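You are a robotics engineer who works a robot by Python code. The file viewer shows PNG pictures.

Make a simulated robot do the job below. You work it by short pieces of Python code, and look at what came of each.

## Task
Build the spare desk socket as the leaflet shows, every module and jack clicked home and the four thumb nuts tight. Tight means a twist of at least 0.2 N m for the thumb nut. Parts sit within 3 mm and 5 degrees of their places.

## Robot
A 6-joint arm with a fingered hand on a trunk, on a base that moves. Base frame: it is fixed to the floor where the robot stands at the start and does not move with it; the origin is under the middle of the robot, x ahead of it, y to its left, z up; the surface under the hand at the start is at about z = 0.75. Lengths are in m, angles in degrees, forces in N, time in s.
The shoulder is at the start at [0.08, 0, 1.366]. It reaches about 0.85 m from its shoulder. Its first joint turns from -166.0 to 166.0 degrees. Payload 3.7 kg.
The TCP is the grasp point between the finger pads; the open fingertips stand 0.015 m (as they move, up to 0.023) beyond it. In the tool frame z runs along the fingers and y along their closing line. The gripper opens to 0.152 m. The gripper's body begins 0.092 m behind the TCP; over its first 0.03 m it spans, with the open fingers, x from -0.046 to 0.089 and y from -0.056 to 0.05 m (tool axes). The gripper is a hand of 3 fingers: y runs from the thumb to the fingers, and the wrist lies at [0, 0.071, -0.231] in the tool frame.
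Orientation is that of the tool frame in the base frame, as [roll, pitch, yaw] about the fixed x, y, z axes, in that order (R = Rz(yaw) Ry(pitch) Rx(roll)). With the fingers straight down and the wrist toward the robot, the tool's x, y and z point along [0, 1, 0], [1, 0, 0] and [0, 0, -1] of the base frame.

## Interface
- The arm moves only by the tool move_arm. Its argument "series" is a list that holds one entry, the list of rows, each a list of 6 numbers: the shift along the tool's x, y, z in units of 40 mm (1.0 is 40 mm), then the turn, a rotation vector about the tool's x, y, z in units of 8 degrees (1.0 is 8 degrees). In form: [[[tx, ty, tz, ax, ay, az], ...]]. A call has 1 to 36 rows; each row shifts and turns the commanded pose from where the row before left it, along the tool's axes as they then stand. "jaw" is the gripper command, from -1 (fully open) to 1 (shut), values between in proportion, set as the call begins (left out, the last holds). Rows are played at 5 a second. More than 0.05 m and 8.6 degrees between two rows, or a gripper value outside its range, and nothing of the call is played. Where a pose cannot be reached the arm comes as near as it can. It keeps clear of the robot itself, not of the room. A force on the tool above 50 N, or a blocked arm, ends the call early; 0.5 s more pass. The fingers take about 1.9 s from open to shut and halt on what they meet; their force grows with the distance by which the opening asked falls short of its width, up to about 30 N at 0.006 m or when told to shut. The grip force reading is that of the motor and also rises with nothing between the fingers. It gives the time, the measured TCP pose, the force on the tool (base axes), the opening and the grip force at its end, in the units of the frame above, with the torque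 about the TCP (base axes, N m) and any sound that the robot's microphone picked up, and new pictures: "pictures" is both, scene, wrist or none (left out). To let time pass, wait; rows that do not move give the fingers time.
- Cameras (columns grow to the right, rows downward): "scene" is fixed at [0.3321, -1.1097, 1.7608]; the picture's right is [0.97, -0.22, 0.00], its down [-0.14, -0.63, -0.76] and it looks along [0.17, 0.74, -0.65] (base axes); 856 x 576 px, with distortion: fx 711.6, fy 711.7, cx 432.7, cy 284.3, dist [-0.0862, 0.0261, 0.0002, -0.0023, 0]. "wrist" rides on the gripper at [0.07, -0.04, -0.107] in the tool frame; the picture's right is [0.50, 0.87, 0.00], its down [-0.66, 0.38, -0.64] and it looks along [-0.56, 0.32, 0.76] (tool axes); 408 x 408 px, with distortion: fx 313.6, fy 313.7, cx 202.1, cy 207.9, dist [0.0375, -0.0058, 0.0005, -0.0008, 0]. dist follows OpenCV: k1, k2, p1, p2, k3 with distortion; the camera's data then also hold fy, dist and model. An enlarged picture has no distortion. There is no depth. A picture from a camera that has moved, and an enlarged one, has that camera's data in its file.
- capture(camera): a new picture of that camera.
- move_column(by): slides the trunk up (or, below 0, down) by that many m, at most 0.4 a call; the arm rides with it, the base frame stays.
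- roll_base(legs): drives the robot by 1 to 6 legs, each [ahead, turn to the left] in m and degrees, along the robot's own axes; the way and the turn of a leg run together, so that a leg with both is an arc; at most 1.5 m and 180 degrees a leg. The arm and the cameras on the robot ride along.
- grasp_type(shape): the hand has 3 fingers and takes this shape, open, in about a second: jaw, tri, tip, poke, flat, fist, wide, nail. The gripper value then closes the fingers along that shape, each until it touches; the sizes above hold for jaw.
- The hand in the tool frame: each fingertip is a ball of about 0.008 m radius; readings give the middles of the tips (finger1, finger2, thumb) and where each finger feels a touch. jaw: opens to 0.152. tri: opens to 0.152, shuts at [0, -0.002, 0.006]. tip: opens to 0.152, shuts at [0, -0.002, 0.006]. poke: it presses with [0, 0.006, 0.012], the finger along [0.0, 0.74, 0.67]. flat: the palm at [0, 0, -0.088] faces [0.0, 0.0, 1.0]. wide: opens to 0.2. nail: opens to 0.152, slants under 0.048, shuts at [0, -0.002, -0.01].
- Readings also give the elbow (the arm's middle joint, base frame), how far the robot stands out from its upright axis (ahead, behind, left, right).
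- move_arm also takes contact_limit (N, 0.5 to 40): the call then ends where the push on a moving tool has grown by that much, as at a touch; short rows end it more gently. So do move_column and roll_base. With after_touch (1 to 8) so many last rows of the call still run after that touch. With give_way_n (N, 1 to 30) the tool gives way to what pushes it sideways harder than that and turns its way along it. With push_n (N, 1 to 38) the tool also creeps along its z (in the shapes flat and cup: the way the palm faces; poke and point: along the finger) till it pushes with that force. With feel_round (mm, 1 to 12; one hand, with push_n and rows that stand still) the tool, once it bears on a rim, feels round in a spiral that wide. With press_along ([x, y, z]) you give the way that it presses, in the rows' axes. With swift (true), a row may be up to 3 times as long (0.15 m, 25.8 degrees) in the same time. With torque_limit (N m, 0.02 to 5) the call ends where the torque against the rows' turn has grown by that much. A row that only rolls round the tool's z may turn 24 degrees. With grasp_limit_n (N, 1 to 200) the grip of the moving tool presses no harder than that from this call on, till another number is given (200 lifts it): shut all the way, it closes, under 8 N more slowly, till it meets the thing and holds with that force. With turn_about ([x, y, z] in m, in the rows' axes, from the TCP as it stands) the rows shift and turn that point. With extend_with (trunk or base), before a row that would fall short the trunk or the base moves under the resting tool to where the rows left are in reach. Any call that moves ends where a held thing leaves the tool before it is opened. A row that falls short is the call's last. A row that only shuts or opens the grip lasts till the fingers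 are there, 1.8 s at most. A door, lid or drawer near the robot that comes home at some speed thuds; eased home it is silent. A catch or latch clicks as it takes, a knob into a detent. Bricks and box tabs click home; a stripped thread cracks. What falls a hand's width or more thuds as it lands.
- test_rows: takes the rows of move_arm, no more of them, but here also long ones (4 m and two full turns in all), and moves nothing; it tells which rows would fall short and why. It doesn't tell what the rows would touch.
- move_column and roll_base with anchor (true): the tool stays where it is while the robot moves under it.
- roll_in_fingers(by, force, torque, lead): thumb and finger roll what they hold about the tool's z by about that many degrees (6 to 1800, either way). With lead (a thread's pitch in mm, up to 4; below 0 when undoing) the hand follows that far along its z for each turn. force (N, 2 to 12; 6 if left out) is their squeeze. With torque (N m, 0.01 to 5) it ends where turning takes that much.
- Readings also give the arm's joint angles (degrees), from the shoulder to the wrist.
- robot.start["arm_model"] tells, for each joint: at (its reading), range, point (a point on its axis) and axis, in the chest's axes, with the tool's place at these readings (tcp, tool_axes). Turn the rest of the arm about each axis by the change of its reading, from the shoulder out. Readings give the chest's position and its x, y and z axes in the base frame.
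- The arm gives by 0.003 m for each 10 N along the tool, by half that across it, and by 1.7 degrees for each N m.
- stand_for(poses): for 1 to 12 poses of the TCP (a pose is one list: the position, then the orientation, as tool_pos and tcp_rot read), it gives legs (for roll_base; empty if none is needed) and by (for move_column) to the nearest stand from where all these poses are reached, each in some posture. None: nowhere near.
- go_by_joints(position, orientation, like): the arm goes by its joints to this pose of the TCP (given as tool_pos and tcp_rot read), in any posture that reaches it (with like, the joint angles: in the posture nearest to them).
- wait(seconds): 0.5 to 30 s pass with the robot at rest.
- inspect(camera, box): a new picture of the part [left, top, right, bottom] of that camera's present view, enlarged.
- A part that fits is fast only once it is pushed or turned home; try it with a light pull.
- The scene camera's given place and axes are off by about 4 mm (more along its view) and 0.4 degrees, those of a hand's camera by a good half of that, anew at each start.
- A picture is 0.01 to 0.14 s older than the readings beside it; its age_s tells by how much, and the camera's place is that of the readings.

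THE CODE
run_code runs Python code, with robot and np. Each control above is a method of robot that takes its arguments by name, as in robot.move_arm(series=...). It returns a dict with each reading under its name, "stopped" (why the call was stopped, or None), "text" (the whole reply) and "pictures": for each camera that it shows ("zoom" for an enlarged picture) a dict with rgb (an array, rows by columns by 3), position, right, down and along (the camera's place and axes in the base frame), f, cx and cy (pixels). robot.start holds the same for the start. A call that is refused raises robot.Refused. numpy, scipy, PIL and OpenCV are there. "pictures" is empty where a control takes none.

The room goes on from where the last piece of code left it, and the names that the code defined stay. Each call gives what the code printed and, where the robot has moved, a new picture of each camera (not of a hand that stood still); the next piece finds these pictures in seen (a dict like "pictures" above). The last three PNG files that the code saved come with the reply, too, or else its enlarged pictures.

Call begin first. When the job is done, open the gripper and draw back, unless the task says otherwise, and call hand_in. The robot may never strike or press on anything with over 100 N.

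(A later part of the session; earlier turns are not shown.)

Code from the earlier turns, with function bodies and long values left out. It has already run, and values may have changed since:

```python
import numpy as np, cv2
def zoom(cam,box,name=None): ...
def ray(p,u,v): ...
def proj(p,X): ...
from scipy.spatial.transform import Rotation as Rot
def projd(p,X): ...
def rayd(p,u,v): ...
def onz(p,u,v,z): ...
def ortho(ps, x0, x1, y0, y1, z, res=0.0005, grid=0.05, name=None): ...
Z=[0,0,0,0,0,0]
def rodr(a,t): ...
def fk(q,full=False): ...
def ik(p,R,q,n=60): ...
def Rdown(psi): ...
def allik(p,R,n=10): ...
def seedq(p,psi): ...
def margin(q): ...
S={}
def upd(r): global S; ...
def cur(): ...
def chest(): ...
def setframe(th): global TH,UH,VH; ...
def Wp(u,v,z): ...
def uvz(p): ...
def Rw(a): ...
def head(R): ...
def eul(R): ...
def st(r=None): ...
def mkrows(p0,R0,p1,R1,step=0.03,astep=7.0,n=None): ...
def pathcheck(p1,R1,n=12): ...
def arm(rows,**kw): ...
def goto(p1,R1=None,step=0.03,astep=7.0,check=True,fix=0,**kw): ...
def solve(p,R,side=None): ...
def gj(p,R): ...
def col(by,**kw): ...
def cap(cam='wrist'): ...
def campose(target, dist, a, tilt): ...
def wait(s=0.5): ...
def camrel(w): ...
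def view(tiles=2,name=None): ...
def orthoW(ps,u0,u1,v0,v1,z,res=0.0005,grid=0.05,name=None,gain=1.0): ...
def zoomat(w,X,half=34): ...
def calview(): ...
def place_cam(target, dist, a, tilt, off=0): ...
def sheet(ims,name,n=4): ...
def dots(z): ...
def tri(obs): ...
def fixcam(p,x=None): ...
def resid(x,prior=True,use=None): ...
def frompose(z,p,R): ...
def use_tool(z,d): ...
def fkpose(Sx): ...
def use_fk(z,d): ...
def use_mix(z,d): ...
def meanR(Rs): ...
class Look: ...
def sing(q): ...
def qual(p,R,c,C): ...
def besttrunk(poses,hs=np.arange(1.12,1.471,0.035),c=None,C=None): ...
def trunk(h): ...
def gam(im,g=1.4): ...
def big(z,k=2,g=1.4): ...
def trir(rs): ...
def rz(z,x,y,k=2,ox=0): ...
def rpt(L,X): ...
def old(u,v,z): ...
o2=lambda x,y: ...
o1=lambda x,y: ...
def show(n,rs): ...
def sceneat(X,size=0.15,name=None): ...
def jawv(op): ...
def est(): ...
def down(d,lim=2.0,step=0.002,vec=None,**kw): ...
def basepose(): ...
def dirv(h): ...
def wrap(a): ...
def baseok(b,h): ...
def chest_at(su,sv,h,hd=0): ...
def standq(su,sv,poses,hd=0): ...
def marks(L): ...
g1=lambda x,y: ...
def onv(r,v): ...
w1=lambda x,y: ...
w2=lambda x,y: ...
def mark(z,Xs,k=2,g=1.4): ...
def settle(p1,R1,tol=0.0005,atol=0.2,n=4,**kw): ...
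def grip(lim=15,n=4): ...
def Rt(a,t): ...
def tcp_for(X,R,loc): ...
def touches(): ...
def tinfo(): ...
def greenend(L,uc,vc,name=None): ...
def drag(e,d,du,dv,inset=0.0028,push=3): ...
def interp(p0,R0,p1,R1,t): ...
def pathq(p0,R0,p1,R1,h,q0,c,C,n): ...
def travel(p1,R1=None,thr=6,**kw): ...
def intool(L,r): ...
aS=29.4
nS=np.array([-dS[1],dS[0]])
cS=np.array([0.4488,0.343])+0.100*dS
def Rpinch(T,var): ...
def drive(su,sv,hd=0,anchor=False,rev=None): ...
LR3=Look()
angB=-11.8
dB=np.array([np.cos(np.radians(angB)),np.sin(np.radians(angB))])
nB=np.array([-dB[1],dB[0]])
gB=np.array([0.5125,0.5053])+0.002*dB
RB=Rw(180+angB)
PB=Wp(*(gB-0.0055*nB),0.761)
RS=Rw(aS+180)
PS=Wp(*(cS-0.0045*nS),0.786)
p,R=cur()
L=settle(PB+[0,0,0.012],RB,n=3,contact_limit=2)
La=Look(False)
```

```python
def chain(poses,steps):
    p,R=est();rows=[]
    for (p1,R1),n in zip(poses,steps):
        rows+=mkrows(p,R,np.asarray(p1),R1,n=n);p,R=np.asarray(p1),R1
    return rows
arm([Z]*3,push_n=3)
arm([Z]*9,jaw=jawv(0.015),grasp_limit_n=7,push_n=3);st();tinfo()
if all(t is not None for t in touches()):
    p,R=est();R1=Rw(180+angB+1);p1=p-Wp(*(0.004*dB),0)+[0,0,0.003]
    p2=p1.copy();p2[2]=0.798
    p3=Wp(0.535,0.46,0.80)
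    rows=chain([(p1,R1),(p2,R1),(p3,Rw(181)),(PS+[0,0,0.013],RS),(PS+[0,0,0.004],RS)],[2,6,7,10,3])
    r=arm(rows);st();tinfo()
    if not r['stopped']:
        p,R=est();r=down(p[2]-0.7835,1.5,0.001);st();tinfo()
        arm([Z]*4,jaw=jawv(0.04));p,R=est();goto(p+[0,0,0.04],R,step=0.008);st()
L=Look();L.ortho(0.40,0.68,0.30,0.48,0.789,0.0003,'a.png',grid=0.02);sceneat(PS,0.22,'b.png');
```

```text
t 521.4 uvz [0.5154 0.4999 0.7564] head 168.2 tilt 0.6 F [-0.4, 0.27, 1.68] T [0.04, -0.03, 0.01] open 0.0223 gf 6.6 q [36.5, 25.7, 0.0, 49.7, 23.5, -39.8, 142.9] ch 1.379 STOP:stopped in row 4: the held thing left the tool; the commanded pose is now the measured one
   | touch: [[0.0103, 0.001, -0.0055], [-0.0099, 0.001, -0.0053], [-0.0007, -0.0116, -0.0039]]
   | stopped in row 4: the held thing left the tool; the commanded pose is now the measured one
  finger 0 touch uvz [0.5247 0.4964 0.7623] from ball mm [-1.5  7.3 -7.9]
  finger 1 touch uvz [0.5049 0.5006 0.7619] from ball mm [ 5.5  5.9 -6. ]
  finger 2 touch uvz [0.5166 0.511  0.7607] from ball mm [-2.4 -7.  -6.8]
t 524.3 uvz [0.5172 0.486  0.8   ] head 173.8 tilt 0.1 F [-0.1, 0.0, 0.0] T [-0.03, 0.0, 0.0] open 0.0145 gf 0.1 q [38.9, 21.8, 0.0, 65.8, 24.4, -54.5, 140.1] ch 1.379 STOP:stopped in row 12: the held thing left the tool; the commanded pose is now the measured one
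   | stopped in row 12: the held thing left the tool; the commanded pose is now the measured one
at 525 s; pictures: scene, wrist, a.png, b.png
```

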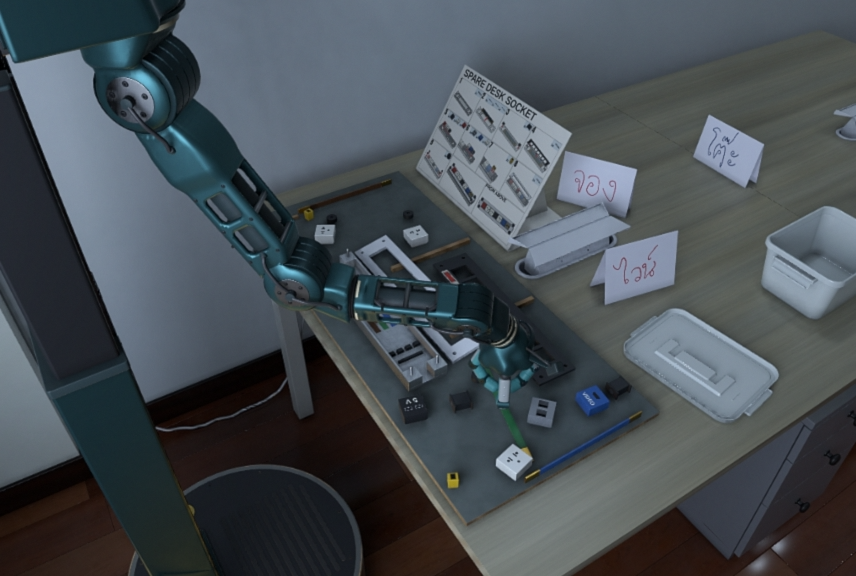

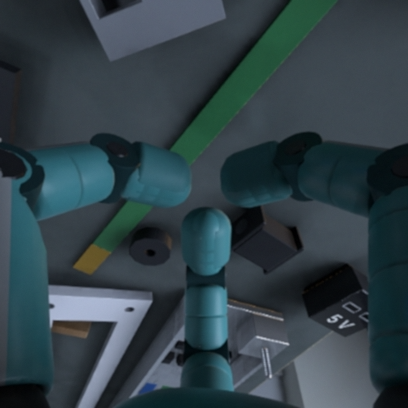

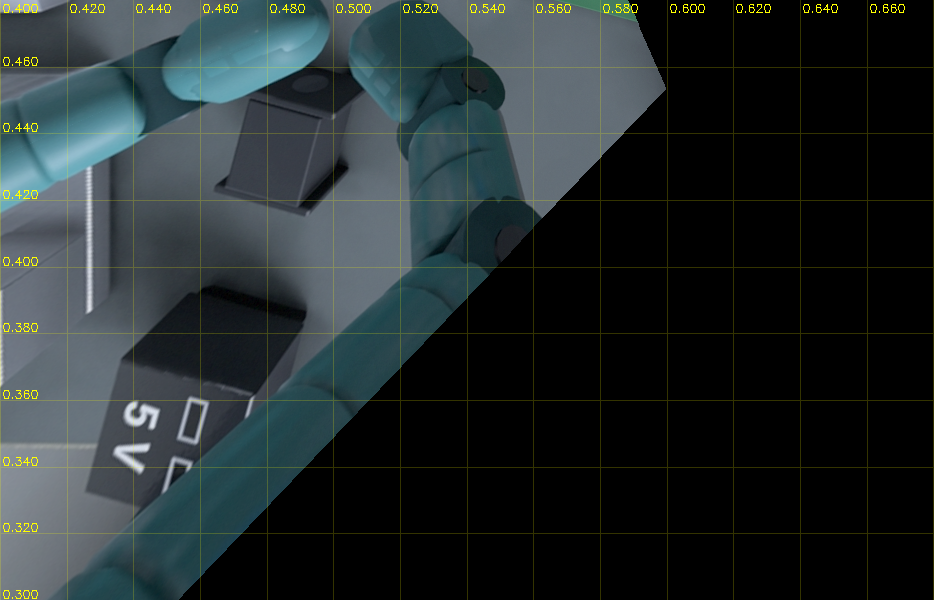

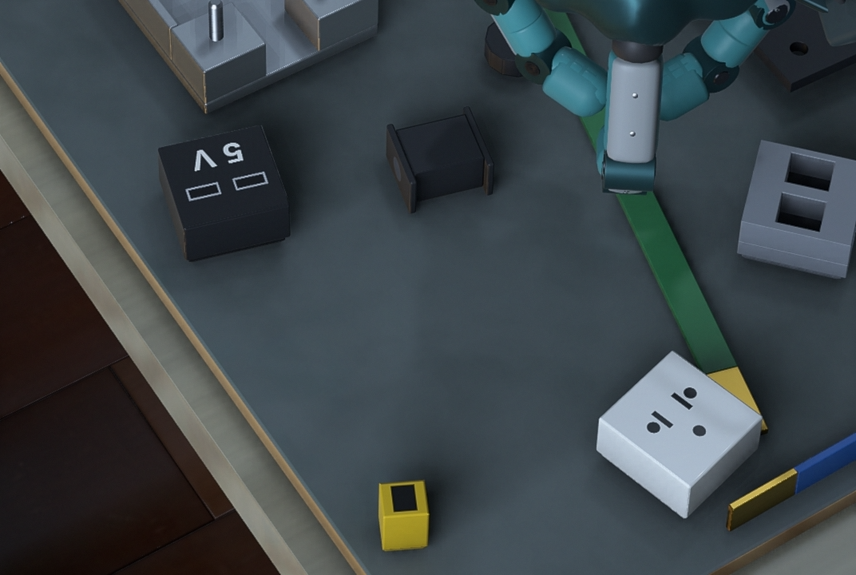

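```python
p,R=est();goto(p+[0,0,0.08],R);upd(robot.grasp_type(shape='jaw'));arm([Z],jaw=-1,grasp_limit_n=200)
p,R=place_cam(Wp(0.53,0.47,0.77),0.29,190,25,8);print(uvz(p),pathcheck(p,R));travel(p,R);st()
LR3=Look();LR3.ortho(0.36,0.70,0.31,0.62,0.764,0.0003,'a.png',grid=0.02);print(uvz(LR3.w['position']))
```

```text
[0.53485507 0.47535214 0.92685718] (np.float64(26.64904572952142), array([ 41.47849817,   9.32611511,   0.        , 104.31379861,
        29.52148972, -65.44617524, 120.82386464]), 1)
t 528.8 uvz [0.5344 0.4758 0.9266] head -168.3 tilt 24.7 F [-0.6, -0.2, 0.8] T [0.03, 0.05, 0.0] open 0.1519 gf 0.2 q [41.1, 9.2, 0.0, 104.4, 28.9, -65.1, 122.0] ch 1.379 
[0.55038644 0.49324095 1.05594947]
at 529 s; pictures: scene, wrist, a.png
```

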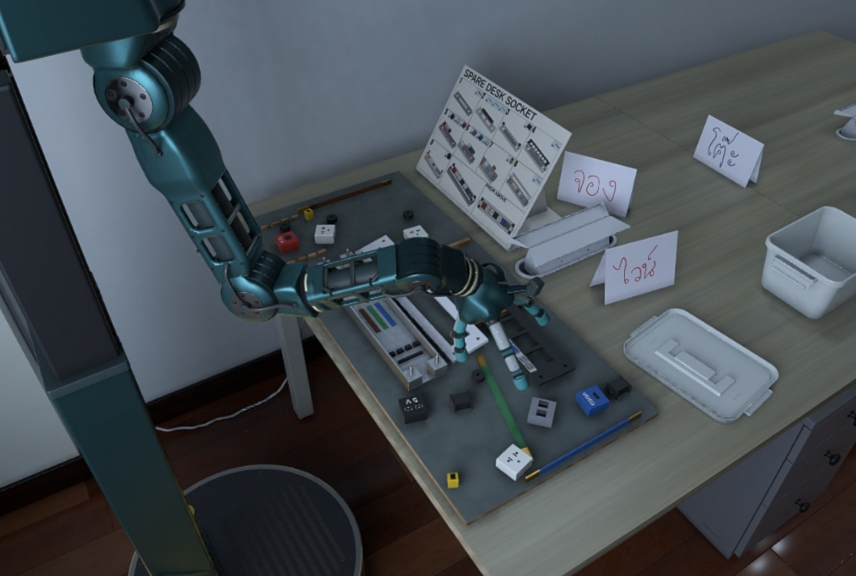

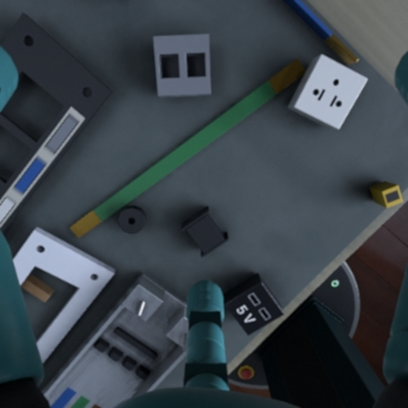

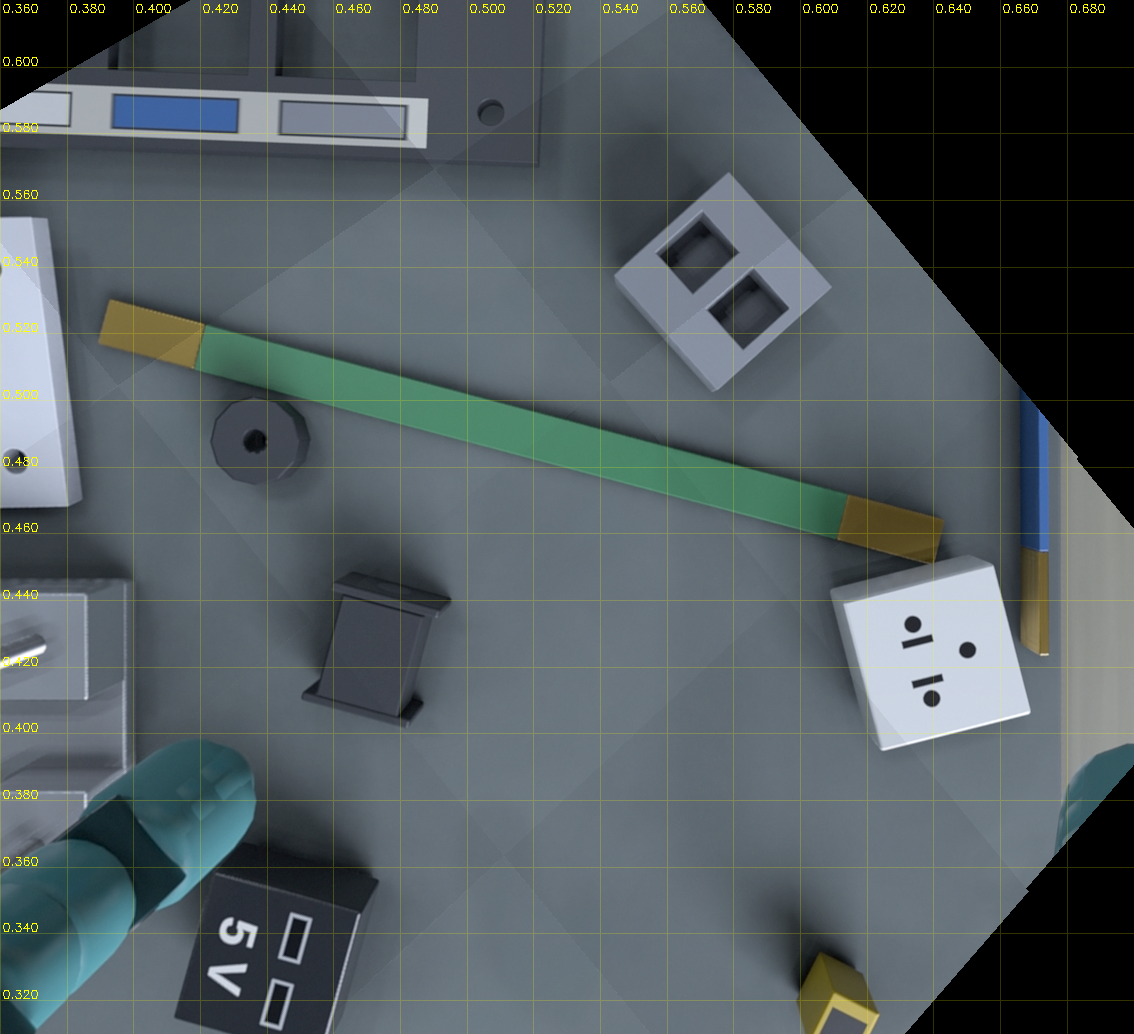

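```python
angB=-14.7;dB=np.array([np.cos(np.radians(angB)),np.sin(np.radians(angB))]);nB=np.array([-dB[1],dB[0]])
gB=np.array([0.5164,0.4906])-0.001*dB
RB=Rw(180+angB);PB=Wp(*(gB-0.0055*nB),0.7605)
travel(PB+[0,0,0.12],RB);upd(robot.grasp_type(shape='nail'));arm([Z]*2,jaw=jawv(0.0375))
goto(PB+[0,0,0.04],RB,step=0.015);L=settle(PB+[0,0,0.012],RB,n=3,contact_limit=2)
down(0.018,2.5,0.001);wait();st();tinfo()
assert all(t is None or t[2]>-0.005 for t in touches()) and cur()[0][2]<0.7615
arm([Z]*3,push_n=3)
for k in range(3):
    r=arm([Z]*8,jaw=jawv(0.015),grasp_limit_n=5,push_n=3);st();tinfo()
    if not r['stopped']:break
p,R=est();arm(chain([(p+[0,0,0.004],R),(p+Wp(*(-0.005*dB+0.003*nB),0.004),Rw(180+angB+3))],[2,4]));st();tinfo()
La=Look(False)
sheet([big(La.w),cv2.resize(gam(sceneat(Wp(0.56,0.48,0.77),0.22)['rgb'])[:,140:716],(816,816))],'a.png',2)
```

```text
settle 2 err uvz mm [ 0.6 -0.2  0.4] rot [-0.21 -0.   -0.33]
t 544.4 uvz [0.5147 0.4853 0.7574] head 165.6 tilt 0.2 F [0.16, 0.09, 0.55] T [-0.01, 0.0, -0.04] open 0.0376 gf 0.1 q [37.3, 22.7, 0.0, 54.9, 21.3, -41.6, 146.6] ch 1.380 
   | touch: [-, [-0.0217, 0.0137, -0.0019], -]
  finger 1 touch uvz [0.4899 0.477  0.7594] from ball mm [ 1.1 -1.5 -7.9]
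t 546.6 uvz [0.515  0.4847 0.7574] head 165.6 tilt 0.2 F [0.4, 0.2, 1.32] T [0.01, 0.02, -0.01] open 0.0221 gf 4.8 q [37.3, 22.8, 0.0, 54.5, 21.5, -41.2, 146.3] ch 1.379 STOP:stopped in row 4: the held thing left the tool; the commanded pose is now the measured one
   | touch: [[0.0125, 0.001, -0.0038], [-0.0123, 0.0013, -0.0048], [-0.0009, -0.0126, -0.0051]]
   | stopped in row 4: the held thing left the tool; the commanded pose is now the measured one
  finger 0 touch uvz [0.5267 0.4806 0.7607] from ball mm [-0.8  9.6 -8.3]
  finger 1 touch uvz [0.5026 0.4864 0.7617] from ball mm [ 3.8  6.3 -7.1]
  finger 2 touch uvz [0.5171 0.497  0.7621] from ball mm [-2.5 -5.  -6.6]
t 548.3 uvz [0.5151 0.4846 0.7576] head 165.5 tilt 0.3 F [-0.59, 0.05, 3.01] T [0.01, -0.04, -0.05] open 0.0212 gf 4.7 q [37.4, 22.8, 0.0, 54.5, 21.5, -41.2, 146.4] ch 1.379 
   | touch: [[0.0119, 0.0015, -0.0042], [-0.011, 0.0012, -0.0044], [-0.0011, -0.013, -0.0057]]
  finger 0 touch uvz [0.5262 0.4799 0.7613] from ball mm [ 0.   6.9 -6.8]
  finger 1 touch uvz [0.5041 0.4859 0.7615] from ball mm [ 5.1  6.1 -7.5]
  finger 2 touch uvz [0.5172 0.4972 0.7629] from ball mm [-2.6 -4.6 -6. ]
t 549.8 uvz [0.511  0.4902 0.7609] head 168.2 tilt 0.1 F [0.0, 0.7, 1.2] T [0.02, -0.01, -0.02] open 0.0176 gf 5.1 q [37.0, 23.3, 0.0, 54.5, 23.1, -42.6, 143.5] ch 1.379 
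   | touch: [[0.0113, 0.001, -0.0039], [-0.0109, 0.0014, -0.0044], [0.0004, -0.0134, -0.002]]
  finger 0 touch uvz [0.5221 0.4864 0.7643] from ball mm [ 0.2  6.9 -8.2]
  finger 1 touch uvz [0.5003 0.4905 0.7648] from ball mm [ 4.2  6.  -6.1]
  finger 2 touch uvz [0.5144 0.5027 0.7624] from ball mm [ 0.1 -4.8 -6.8]
at 550 s; pictures: scene, wrist, a.png
```

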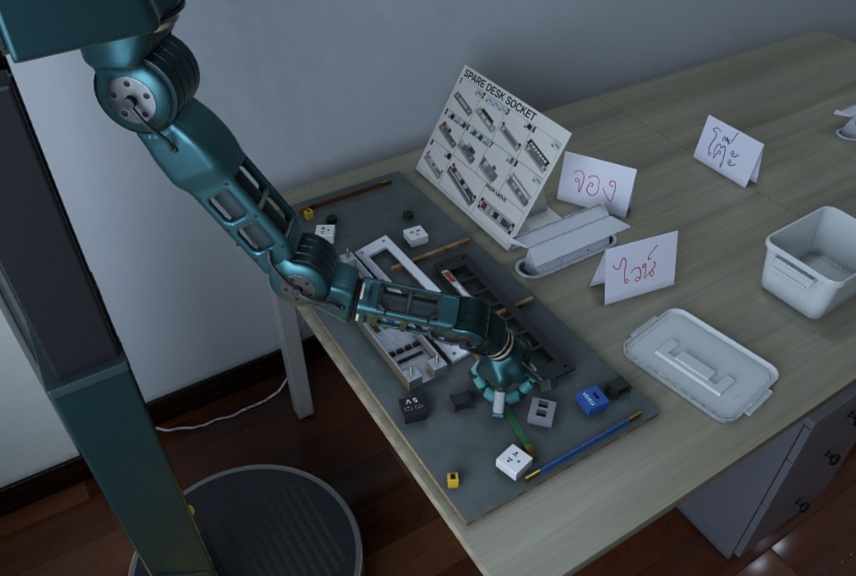

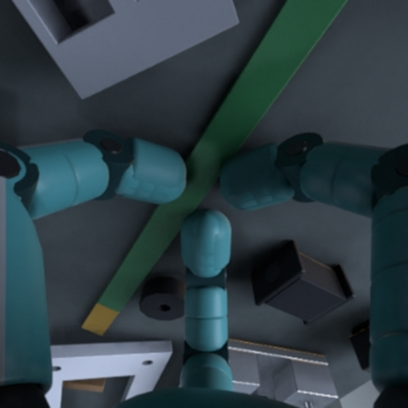

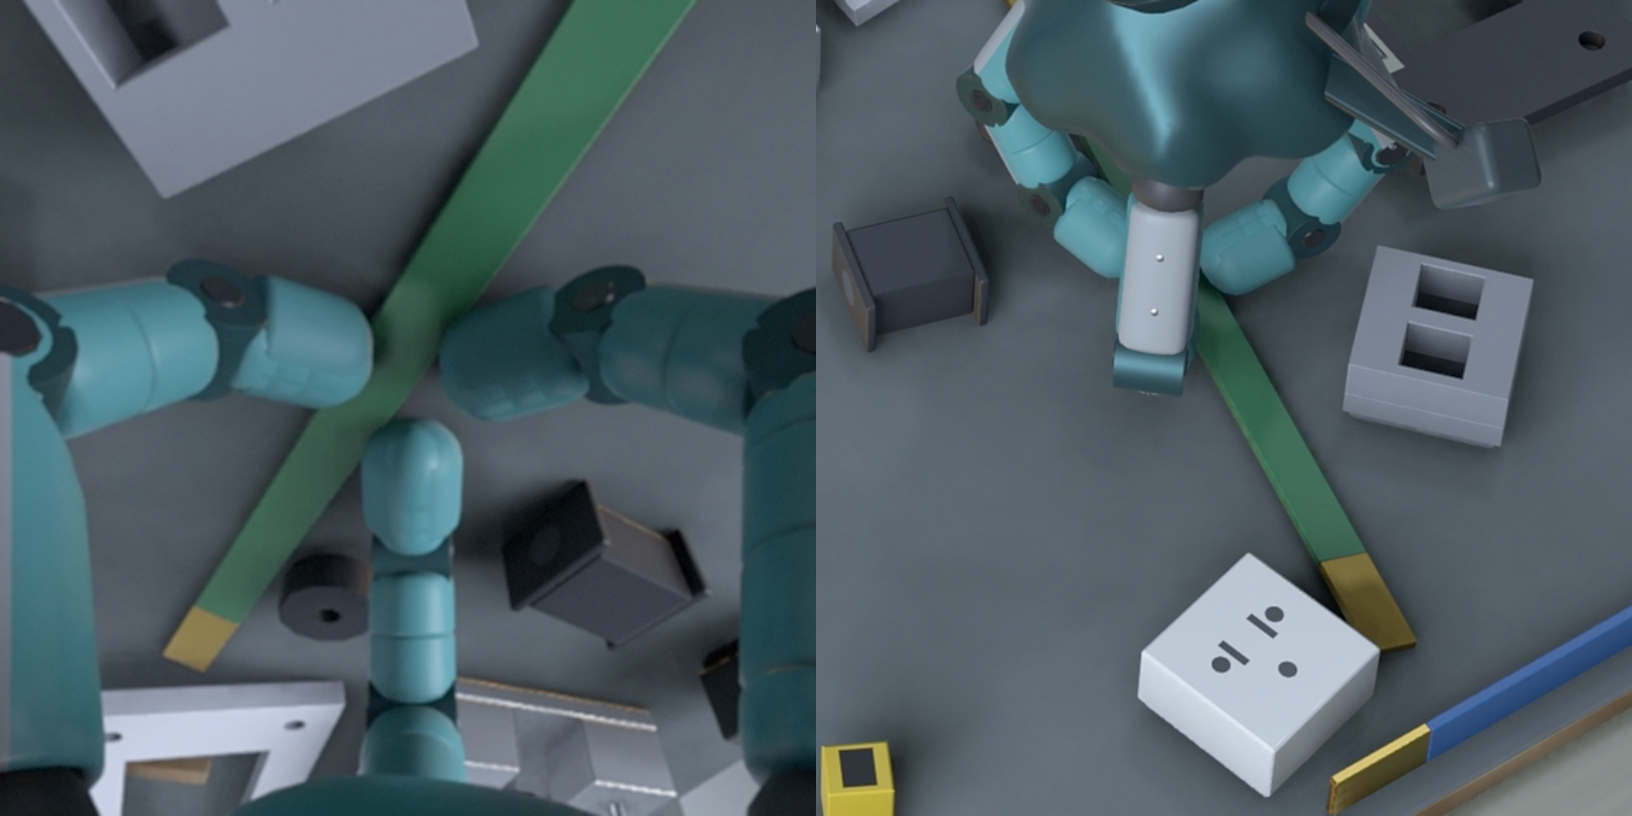

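```python
p,R=est();p1=p.copy();p1[2]=0.778
r=arm(chain([(p1,R)],[5]));st();tinfo()
La=Look(False)
if not r['stopped']:
    r=arm(chain([(Wp(0.5236,0.4765,0.778),Rw(175))],[7]));st();tinfo()
Lb=Look(False)
if not r['stopped']:
    p,R=est();arm(chain([(p-[0,0,0.005],R)],[3]));st()
    arm([Z]*4,jaw=jawv(0.04));p,R=est();goto(p+[0,0,0.04],R,step=0.008);st()
sheet([big(La.w),big(Lb.w)],'a.png',2);sceneat(Wp(0.52,0.48,0.77),0.2,'b.png');
```

```text
t 551.1 uvz [0.5106 0.489  0.7784] head 168.1 tilt 0.2 F [0.2, -0.2, -0.2] T [-0.01, 0.01, 0.03] open 0.0175 gf 5.2 q [37.0, 21.8, 0.0, 61.2, 21.1, -47.3, 146.4] ch 1.379 
   | touch: [[0.0112, 0.0006, -0.0043], [-0.0102, 0.0005, -0.0047], [0.0, -0.0131, -0.0008]]
  finger 0 touch uvz [0.5218 0.486  0.7828] from ball mm [ 0.2  7.3 -7.8]
  finger 1 touch uvz [0.5009 0.4905 0.7832] from ball mm [ 5.1  6.7 -5.8]
  finger 2 touch uvz [0.5137 0.5018 0.7793] from ball mm [-0.3 -5.  -8. ]
t 552.8 uvz [0.5231 0.4786 0.7776] head 175.4 tilt 0.4 F [0.5, -0.4, -0.9] T [-0.01, 0.03, 0.0] open 0.0175 gf 5.1 q [40.3, 23.1, 0.0, 58.7, 28.1, -51.0, 133.5] ch 1.379 
   | touch: [[0.0112, -0.0003, -0.0034], [-0.0104, -0.0002, -0.004], [-0.0001, -0.0131, -0.0019]]
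  finger 0 touch uvz [0.5348 0.4777 0.7803] from ball mm [-0.7  8.1 -8.7]
  finger 1 touch uvz [0.5132 0.4793 0.781 ] from ball mm [ 4.   8.  -6.5]
  finger 2 touch uvz [0.5245 0.4913 0.7788] from ball mm [ 0.2 -5.1 -6.9]
t 553.8 uvz [0.5248 0.4777 0.7723] head 175.4 tilt 0.4 F [0.4, -0.1, -0.7] T [-0.01, 0.03, 0.02] open 0.017 gf 5.0 q [40.4, 23.4, 0.0, 57.2, 28.5, -49.9, 132.7] ch 1.379 
   | touch: [-, [-0.011, 0.0012, -0.0036], [-0.0052, -0.0123, -0.0023]]
t 557.1 uvz [0.5231 0.4762 0.8111] head 175.4 tilt 0.3 F [0.8, 0.4, 0.4] T [0.0, 0.0, -0.01] open 0.0393 gf 0.0 q [40.5, 21.3, 0.0, 69.2, 25.4, -58.7, 138.0] ch 1.379
at 557 s; pictures: scene, wrist, a.png, b.png
```

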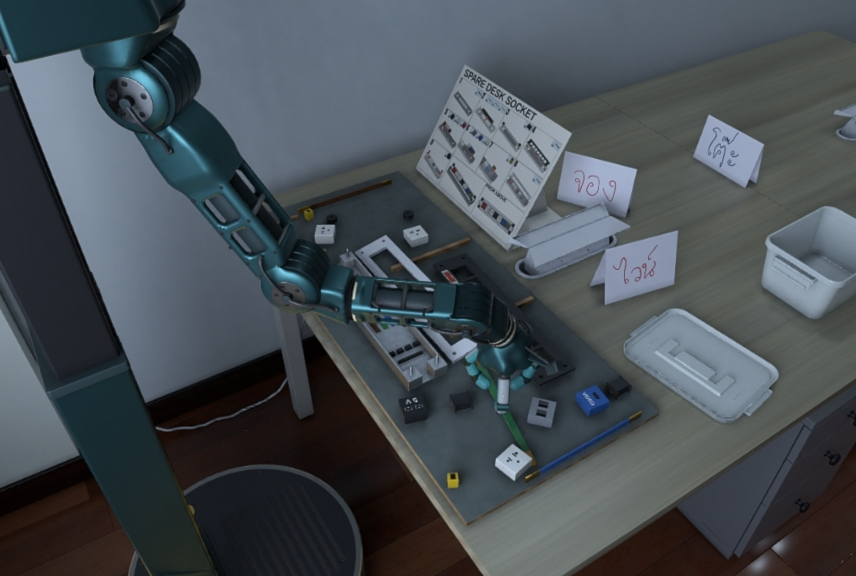

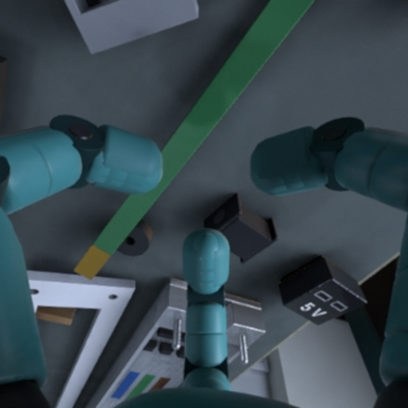

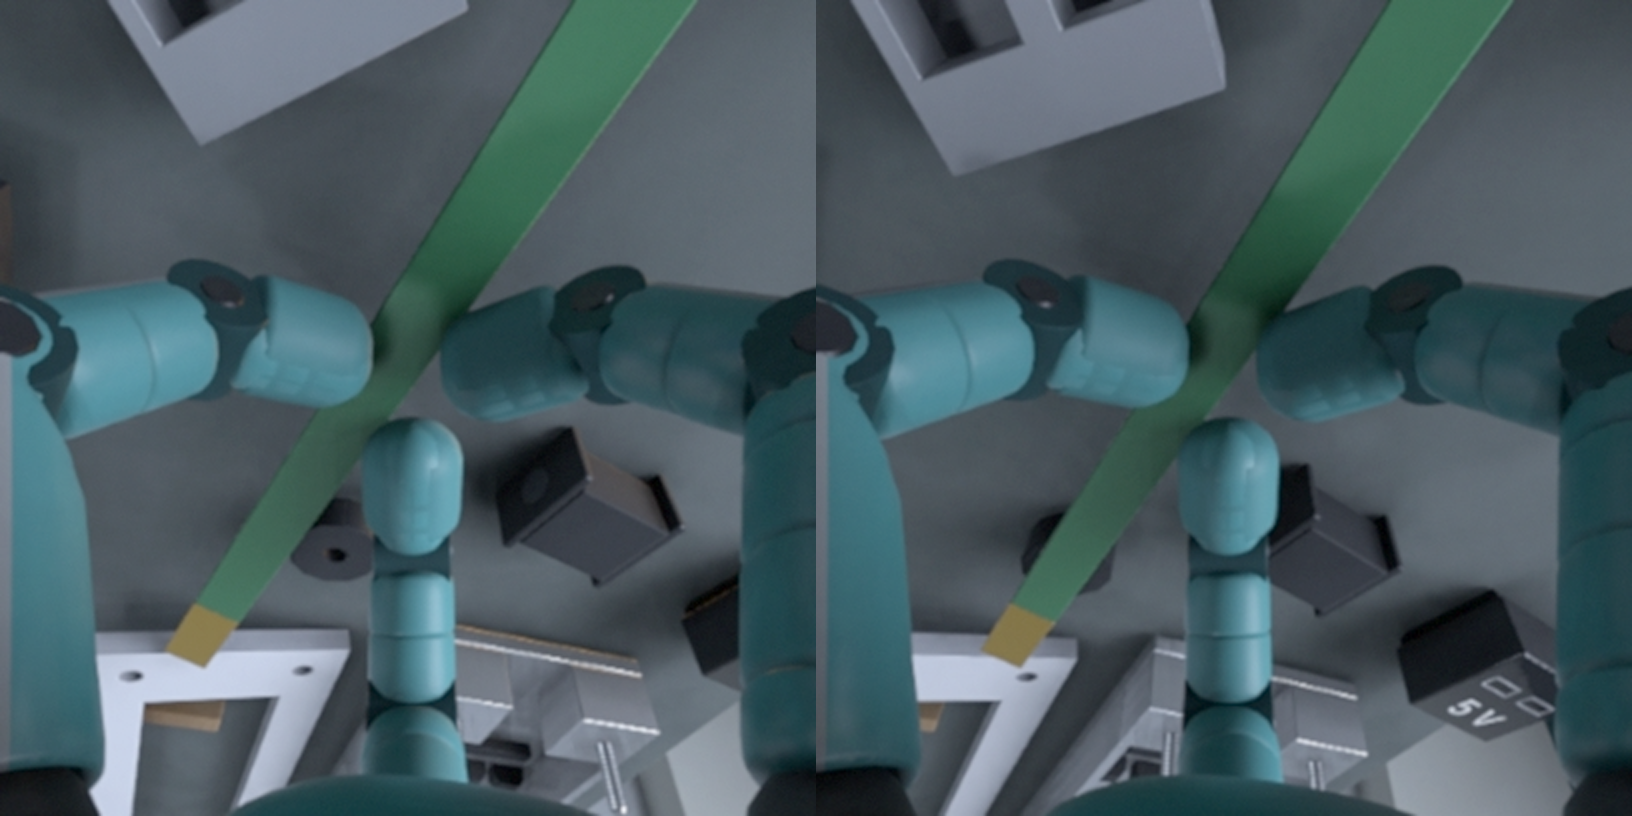

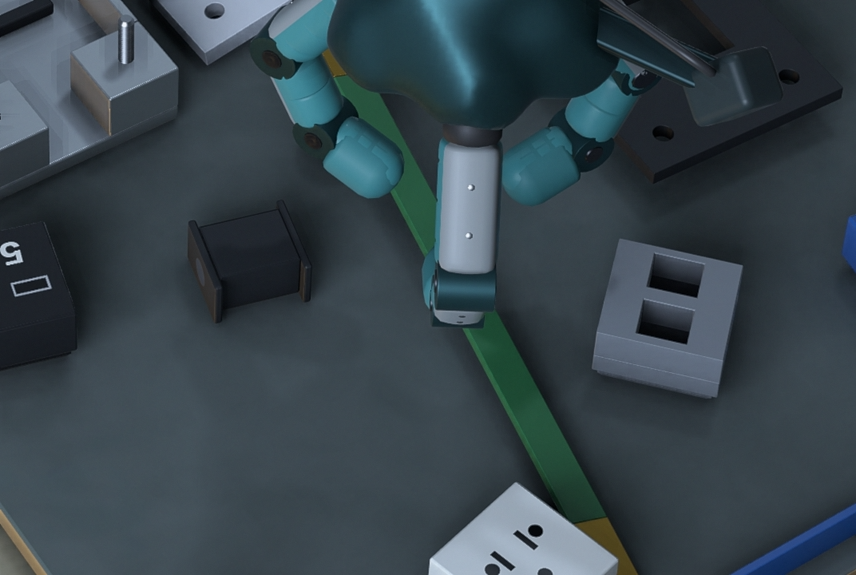

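```python
p,R=est();goto(p+[0,0,0.07],R);upd(robot.grasp_type(shape='jaw'));arm([Z],jaw=-1,grasp_limit_n=200)
p,R=place_cam(Wp(0.53,0.48,0.77),0.28,190,28,8);travel(p,R);st()
LR4=Look();LR4.ortho(0.37,0.69,0.38,0.56,0.771,0.00025,'a.png',grid=0.02);print(uvz(LR4.w['position']))
```

```text
t 561.0 uvz [0.5284 0.4784 0.919 ] head -167.2 tilt 28.2 F [-0.5, 0.4, 0.6] T [0.01, 0.0, 0.03] open 0.1519 gf 0.1 q [39.6, 6.5, 0.0, 104.3, 28.8, -59.3, 119.3] ch 1.379 
[0.53813703 0.4901184  1.04906081]
at 561 s; pictures: scene, wrist, a.png
```

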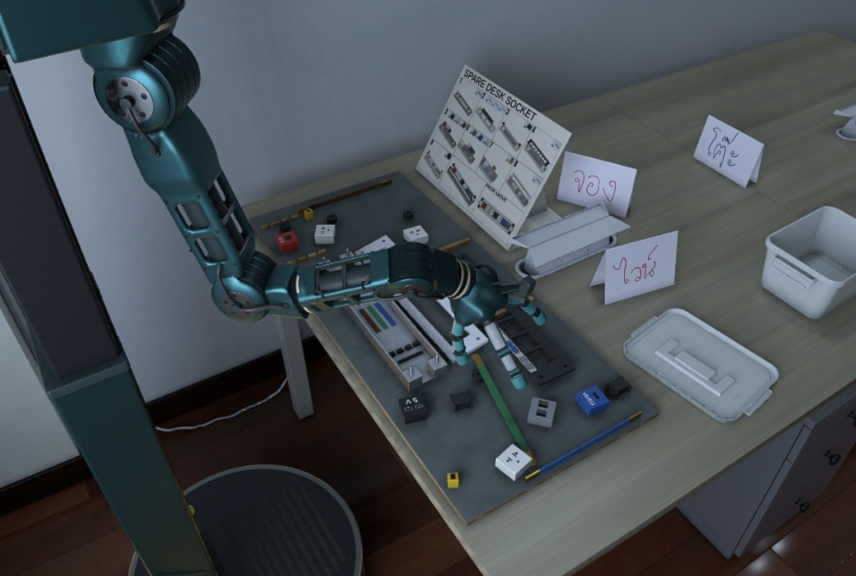

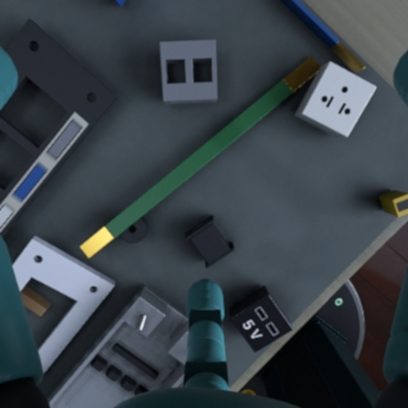

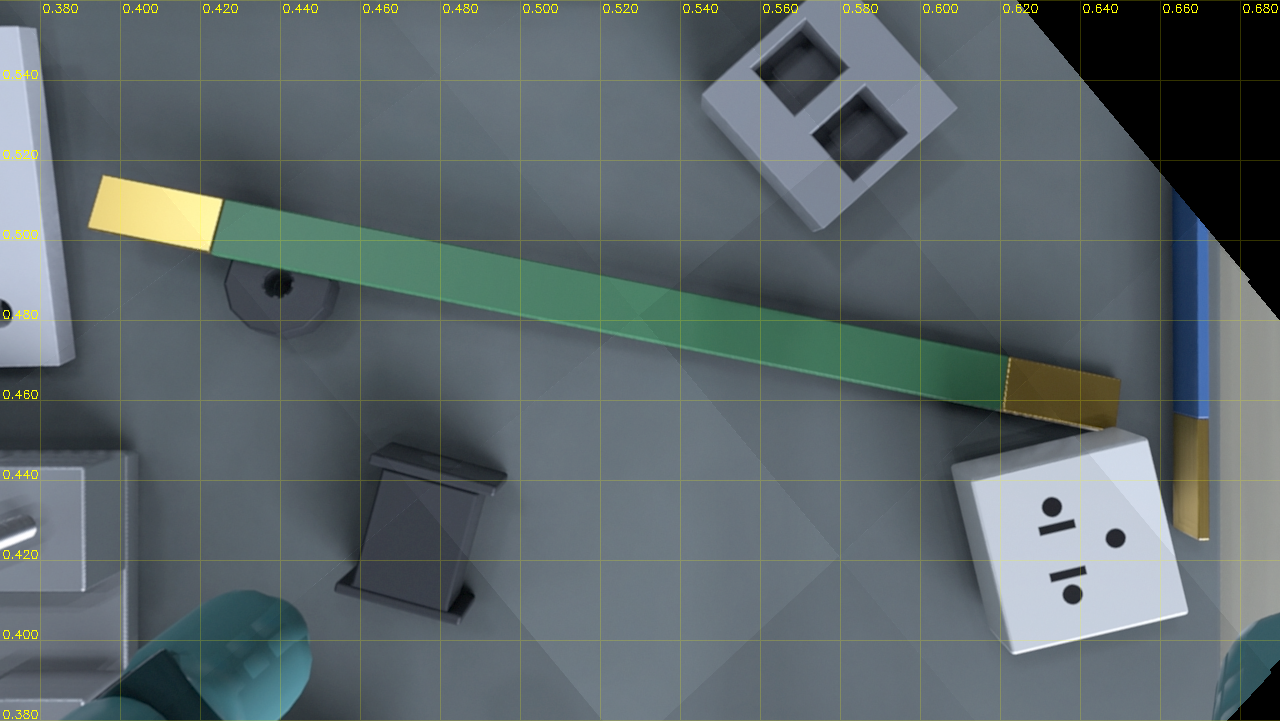

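```python
travel(Wp(0.53,0.47,0.87),Rw(190));travel(Wp(0.50,0.49,0.85),Rw(190));L5=Look()
a=L5.at(Wp(0.42,0.503,0.777),0.07)
travel(Wp(0.63,0.50,0.87),Rw(200));L6=Look();b=L6.at(Wp(0.625,0.463,0.765),0.07)
sheet([big(a),big(b)],'a.png',2);st()
```

```text
t 566.4 uvz [0.6308 0.5004 0.8715] head -160.1 tilt 0.3 F [0.46, 0.1, -0.16] T [0.01, -0.02, 0.0] open 0.1519 gf 0.1 q [50.0, 50.3, 0.0, 27.8, 40.5, -67.8, 98.7] ch 1.379
at 566 s; pictures: scene, wrist, a.png
```

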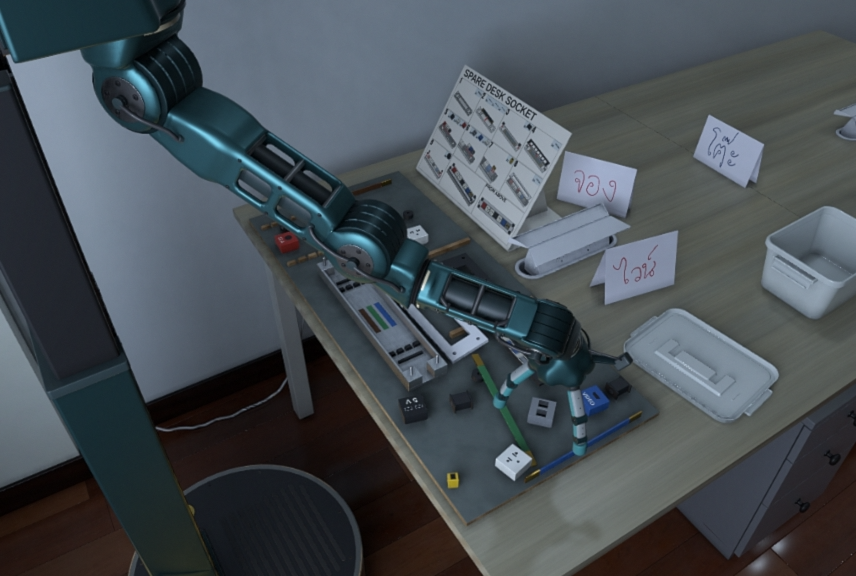

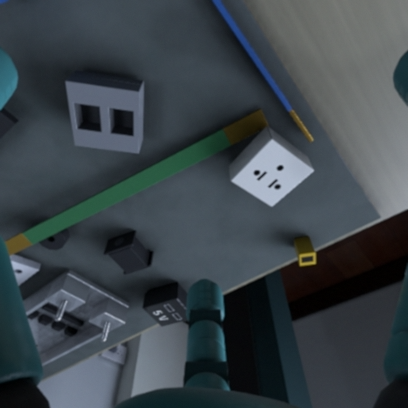

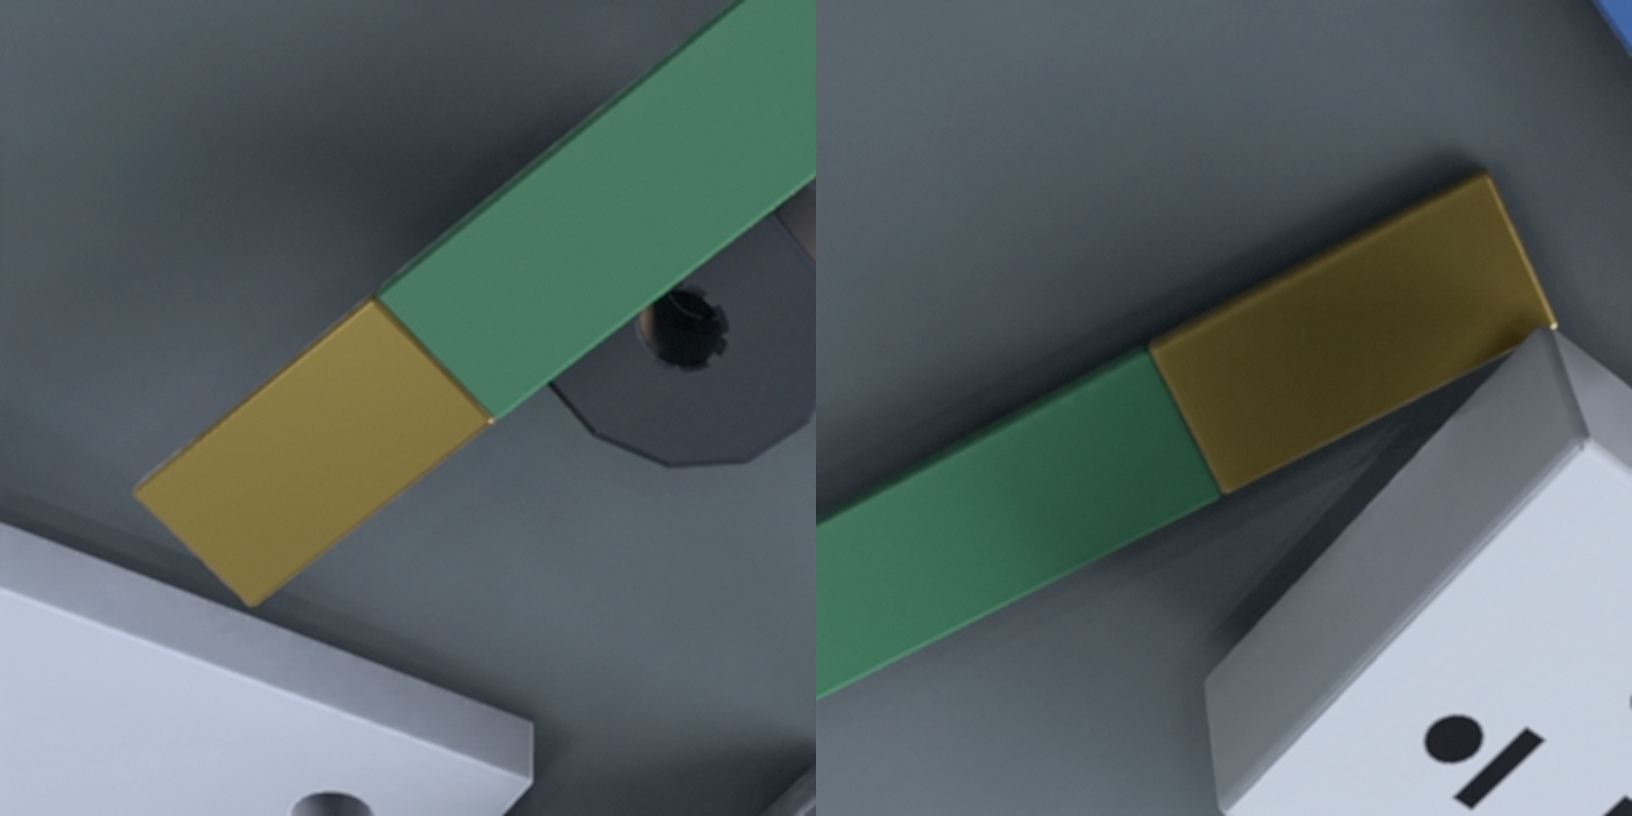

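```python
q4=lambda x,y:rpt(LR4,Wp(0.37+x*0.00025,0.56-y*0.00025,0.771))
c1=show('L far',[q4(224,200),rz(a,377,299)]);c2=show('L near',[q4(212,250),rz(a,493,421)])
c3=show('R far',[q4(1009,357),rz(b,1150,348,2,816)]);c4=show('R near',[q4(1003,409),rz(b,1223,494,2,816)])
print(uvz((c1+c2+c3+c4)/4))
show('white corner top',[q4(1147,439),rz(b,1586,443,2,816)])
```

```text
L far [0.428  0.5099 0.7767] [0.45 0.45]
L near [0.4268 0.4976 0.7811] [0.46 0.46]
R far [0.6237 0.4708 0.7651] [0.49 0.49]
R near [0.6212 0.4578 0.7684] [0.45 0.45]
[0.52494806 0.48402425 0.77281573]
white corner top [0.6497 0.4528 0.7868] [0.4 0.4]
at 566 s; pictures: none, as the robot has not moved
```

```python
angB=-11.5;dB=np.array([np.cos(np.radians(angB)),np.sin(np.radians(angB))]);nB=np.array([-dB[1],dB[0]])
def rot(axis,deg): return Rot.from_rotvec(np.asarray(axis,float)*np.radians(deg)).as_matrix()
RB=rot(Wp(*nB,0),3.5)@rot(Wp(*dB,0),-10)@Rw(180+angB)
XB=Wp(*(np.array([0.525,0.4836])-0.008*dB),0.7730)
loc=np.array([0,-0.005,0.006]);PB=tcp_for(XB,RB,loc)
for nm,t in [('f1',[0.022,0.0128,0.006]),('f2',[-0.022,0.0128,0.006]),('th',[0,-0.0255,0.006])]: print(nm,np.round(uvz(PB+RB@t),4))
arm([Z]*3,jaw=jawv(0.035))
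travel(PB+[0,0,0.08],RB);goto(PB+[0,0,0.035],RB,step=0.015);L=settle(PB+[0,0,0.018],RB,n=3,contact_limit=2)
down(L.p[2]-PB[2]+0.0008,1.5,0.001);wait();st();tinfo()
La=Look(False);print(uvz(La.p-PB)*1000)
sheet([mark(La.w,[XB]),cv2.resize(gam(sceneat(Wp(0.52,0.48,0.79),0.15)['rgb'])[:,140:716],(816,816))],'a.png',2)
```

```text
f1 [0.5354 0.4636 0.7747]
f2 [0.4923 0.4724 0.7774]
th [0.521  0.505  0.7694]
settle 2 err uvz mm [ 0.5 -0.8  0. ] rot [0.   0.02 0.01]
t 580.1 uvz [0.5167 0.4828 0.78  ] head 169.0 tilt 10.5 F [-0.54, 0.08, 0.81] T [0.02, -0.02, 0.0] open 0.0344 gf 0.1 q [37.6, 31.6, 0.0, 46.4, 19.0, -53.0, 147.6] ch 1.379 
   | touch: [-, -, [0.0052, -0.0272, 0.0153]]
  finger 2 touch uvz [0.5258 0.5054 0.7598] from ball mm [ 4.3  0.3 -9.4]
[0.2080577  1.81466334 0.20016734]
at 580 s; pictures: scene, wrist, a.png
```

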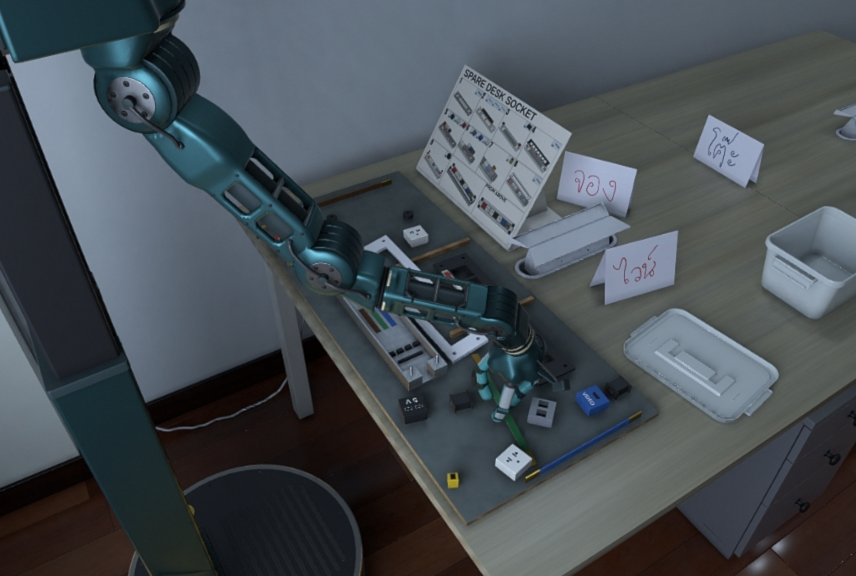

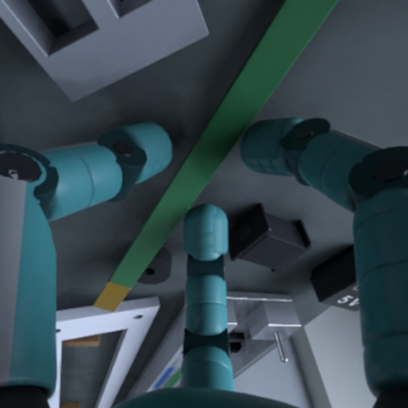

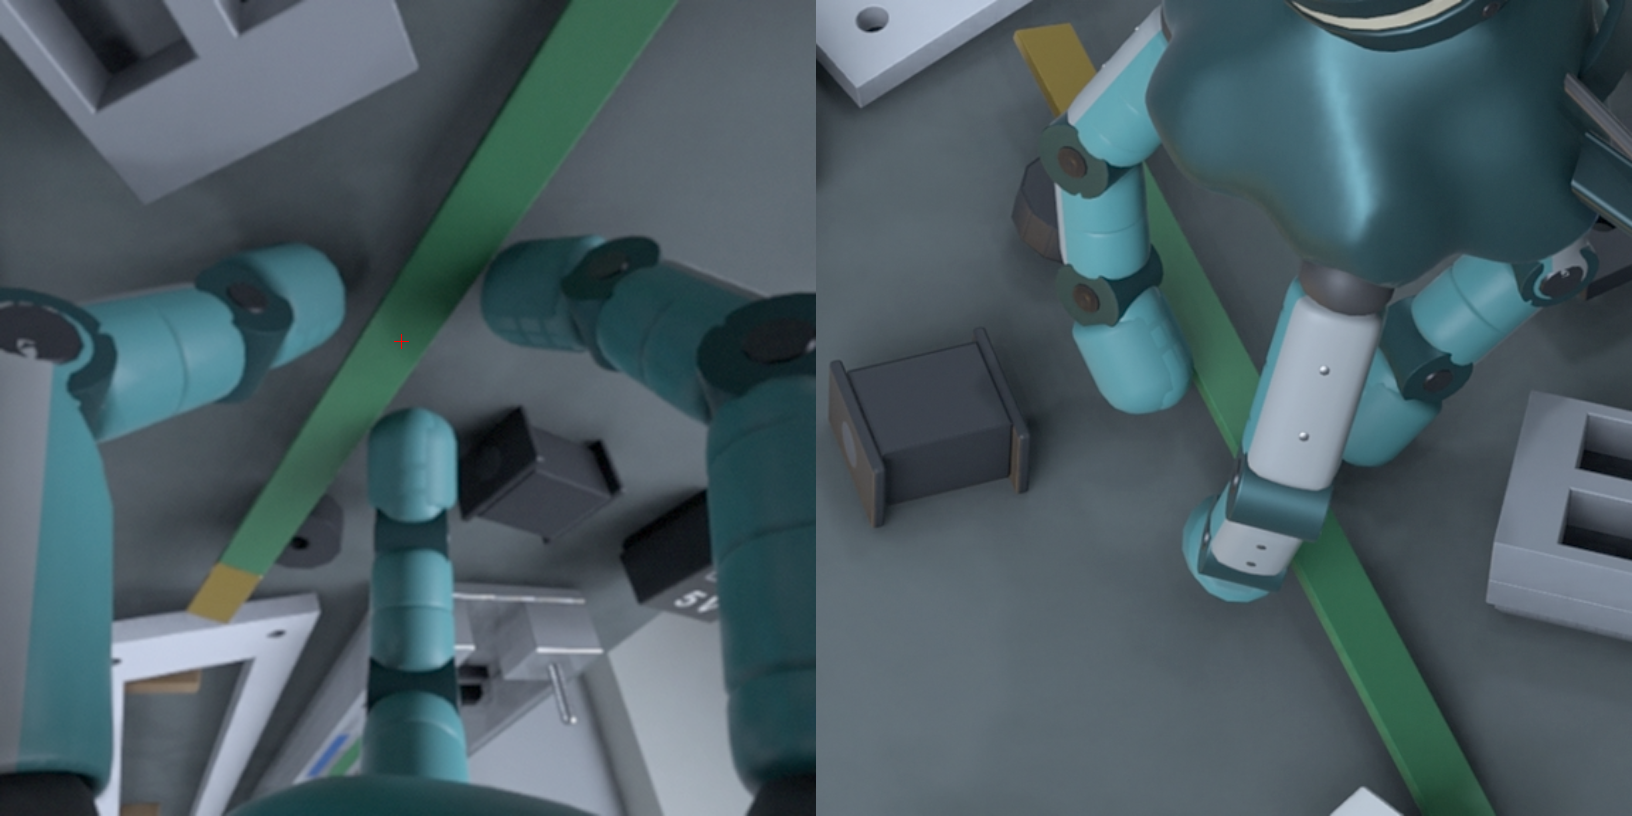

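```python
p,R=est();arm(chain([(p-Wp(*(0.0015*nB),-0.0003),R)],[1])+[Z])
arm([Z]*6,jaw=jawv(0.019),grasp_limit_n=10);wait();st();tinfo();print(S['fingertips'])
La=Look(False)
if all(t is not None for t in touches()):
    p,R=est();arm(chain([(p+Wp(*(-0.004*dB+0.002*nB),0.003),rot([0,0,1],3)@R),(p+Wp(*(-0.004*dB+0.002*nB),0.012),rot([0,0,1],3)@R)],[4,4]));wait();st();tinfo()
Lb=Look(False)
sheet([big(La.w),big(Lb.w)],'a.png',2);sceneat(Wp(0.55,0.48,0.78),0.2,'b.png');
```

```text
t 583.4 uvz [0.5163 0.481  0.7809] head 169.0 tilt 10.6 F [0.22, -0.32, 1.33] T [0.04, 0.0, -0.01] open 0.0206 gf 9.0 q [37.7, 31.2, 0.0, 47.2, 18.9, -53.5, 147.8] ch 1.379 
   | touch: [[0.0092, 0.0001, 0.0099], [-0.0094, 0.0003, 0.0096], [0.0, -0.0127, 0.0059]]
  finger 0 touch uvz [0.5247 0.4773 0.7701] from ball mm [ 0.5  3.9 -7.8]
  finger 1 touch uvz [0.5065 0.4808 0.7716] from ball mm [-0.   4.2 -7.6]
  finger 2 touch uvz [0.5184 0.4921 0.7724] from ball mm [-1.3 -6.5 -0.6]
[[0.009, 0.0053, 0.0029], [-0.009, 0.0057, 0.0028], [-0.0001, -0.0191, 0.0042]]
t 586.0 uvz [0.5128 0.4839 0.7923] head 172.0 tilt 10.8 F [0.18, -0.08, -0.37] T [0.01, 0.01, 0.04] open 0.0203 gf 7.5 q [37.3, 30.7, 0.0, 50.8, 19.3, -57.4, 146.2] ch 1.379 
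   | touch: [[0.0089, 0.0001, 0.0105], [-0.009, 0.0, 0.0113], [-0.0002, -0.0137, 0.0072]]
  finger 0 touch uvz [0.5212 0.4802 0.781 ] from ball mm [ 0.5  3.7 -7.8]
  finger 1 touch uvz [0.5035 0.4829 0.7813] from ball mm [ 0.1  4.1 -9.4]
  finger 2 touch uvz [0.5144 0.4956 0.7824] from ball mm [-1.1 -5.7 -2. ]
at 586 s; pictures: scene, wrist, a.png, b.png
```

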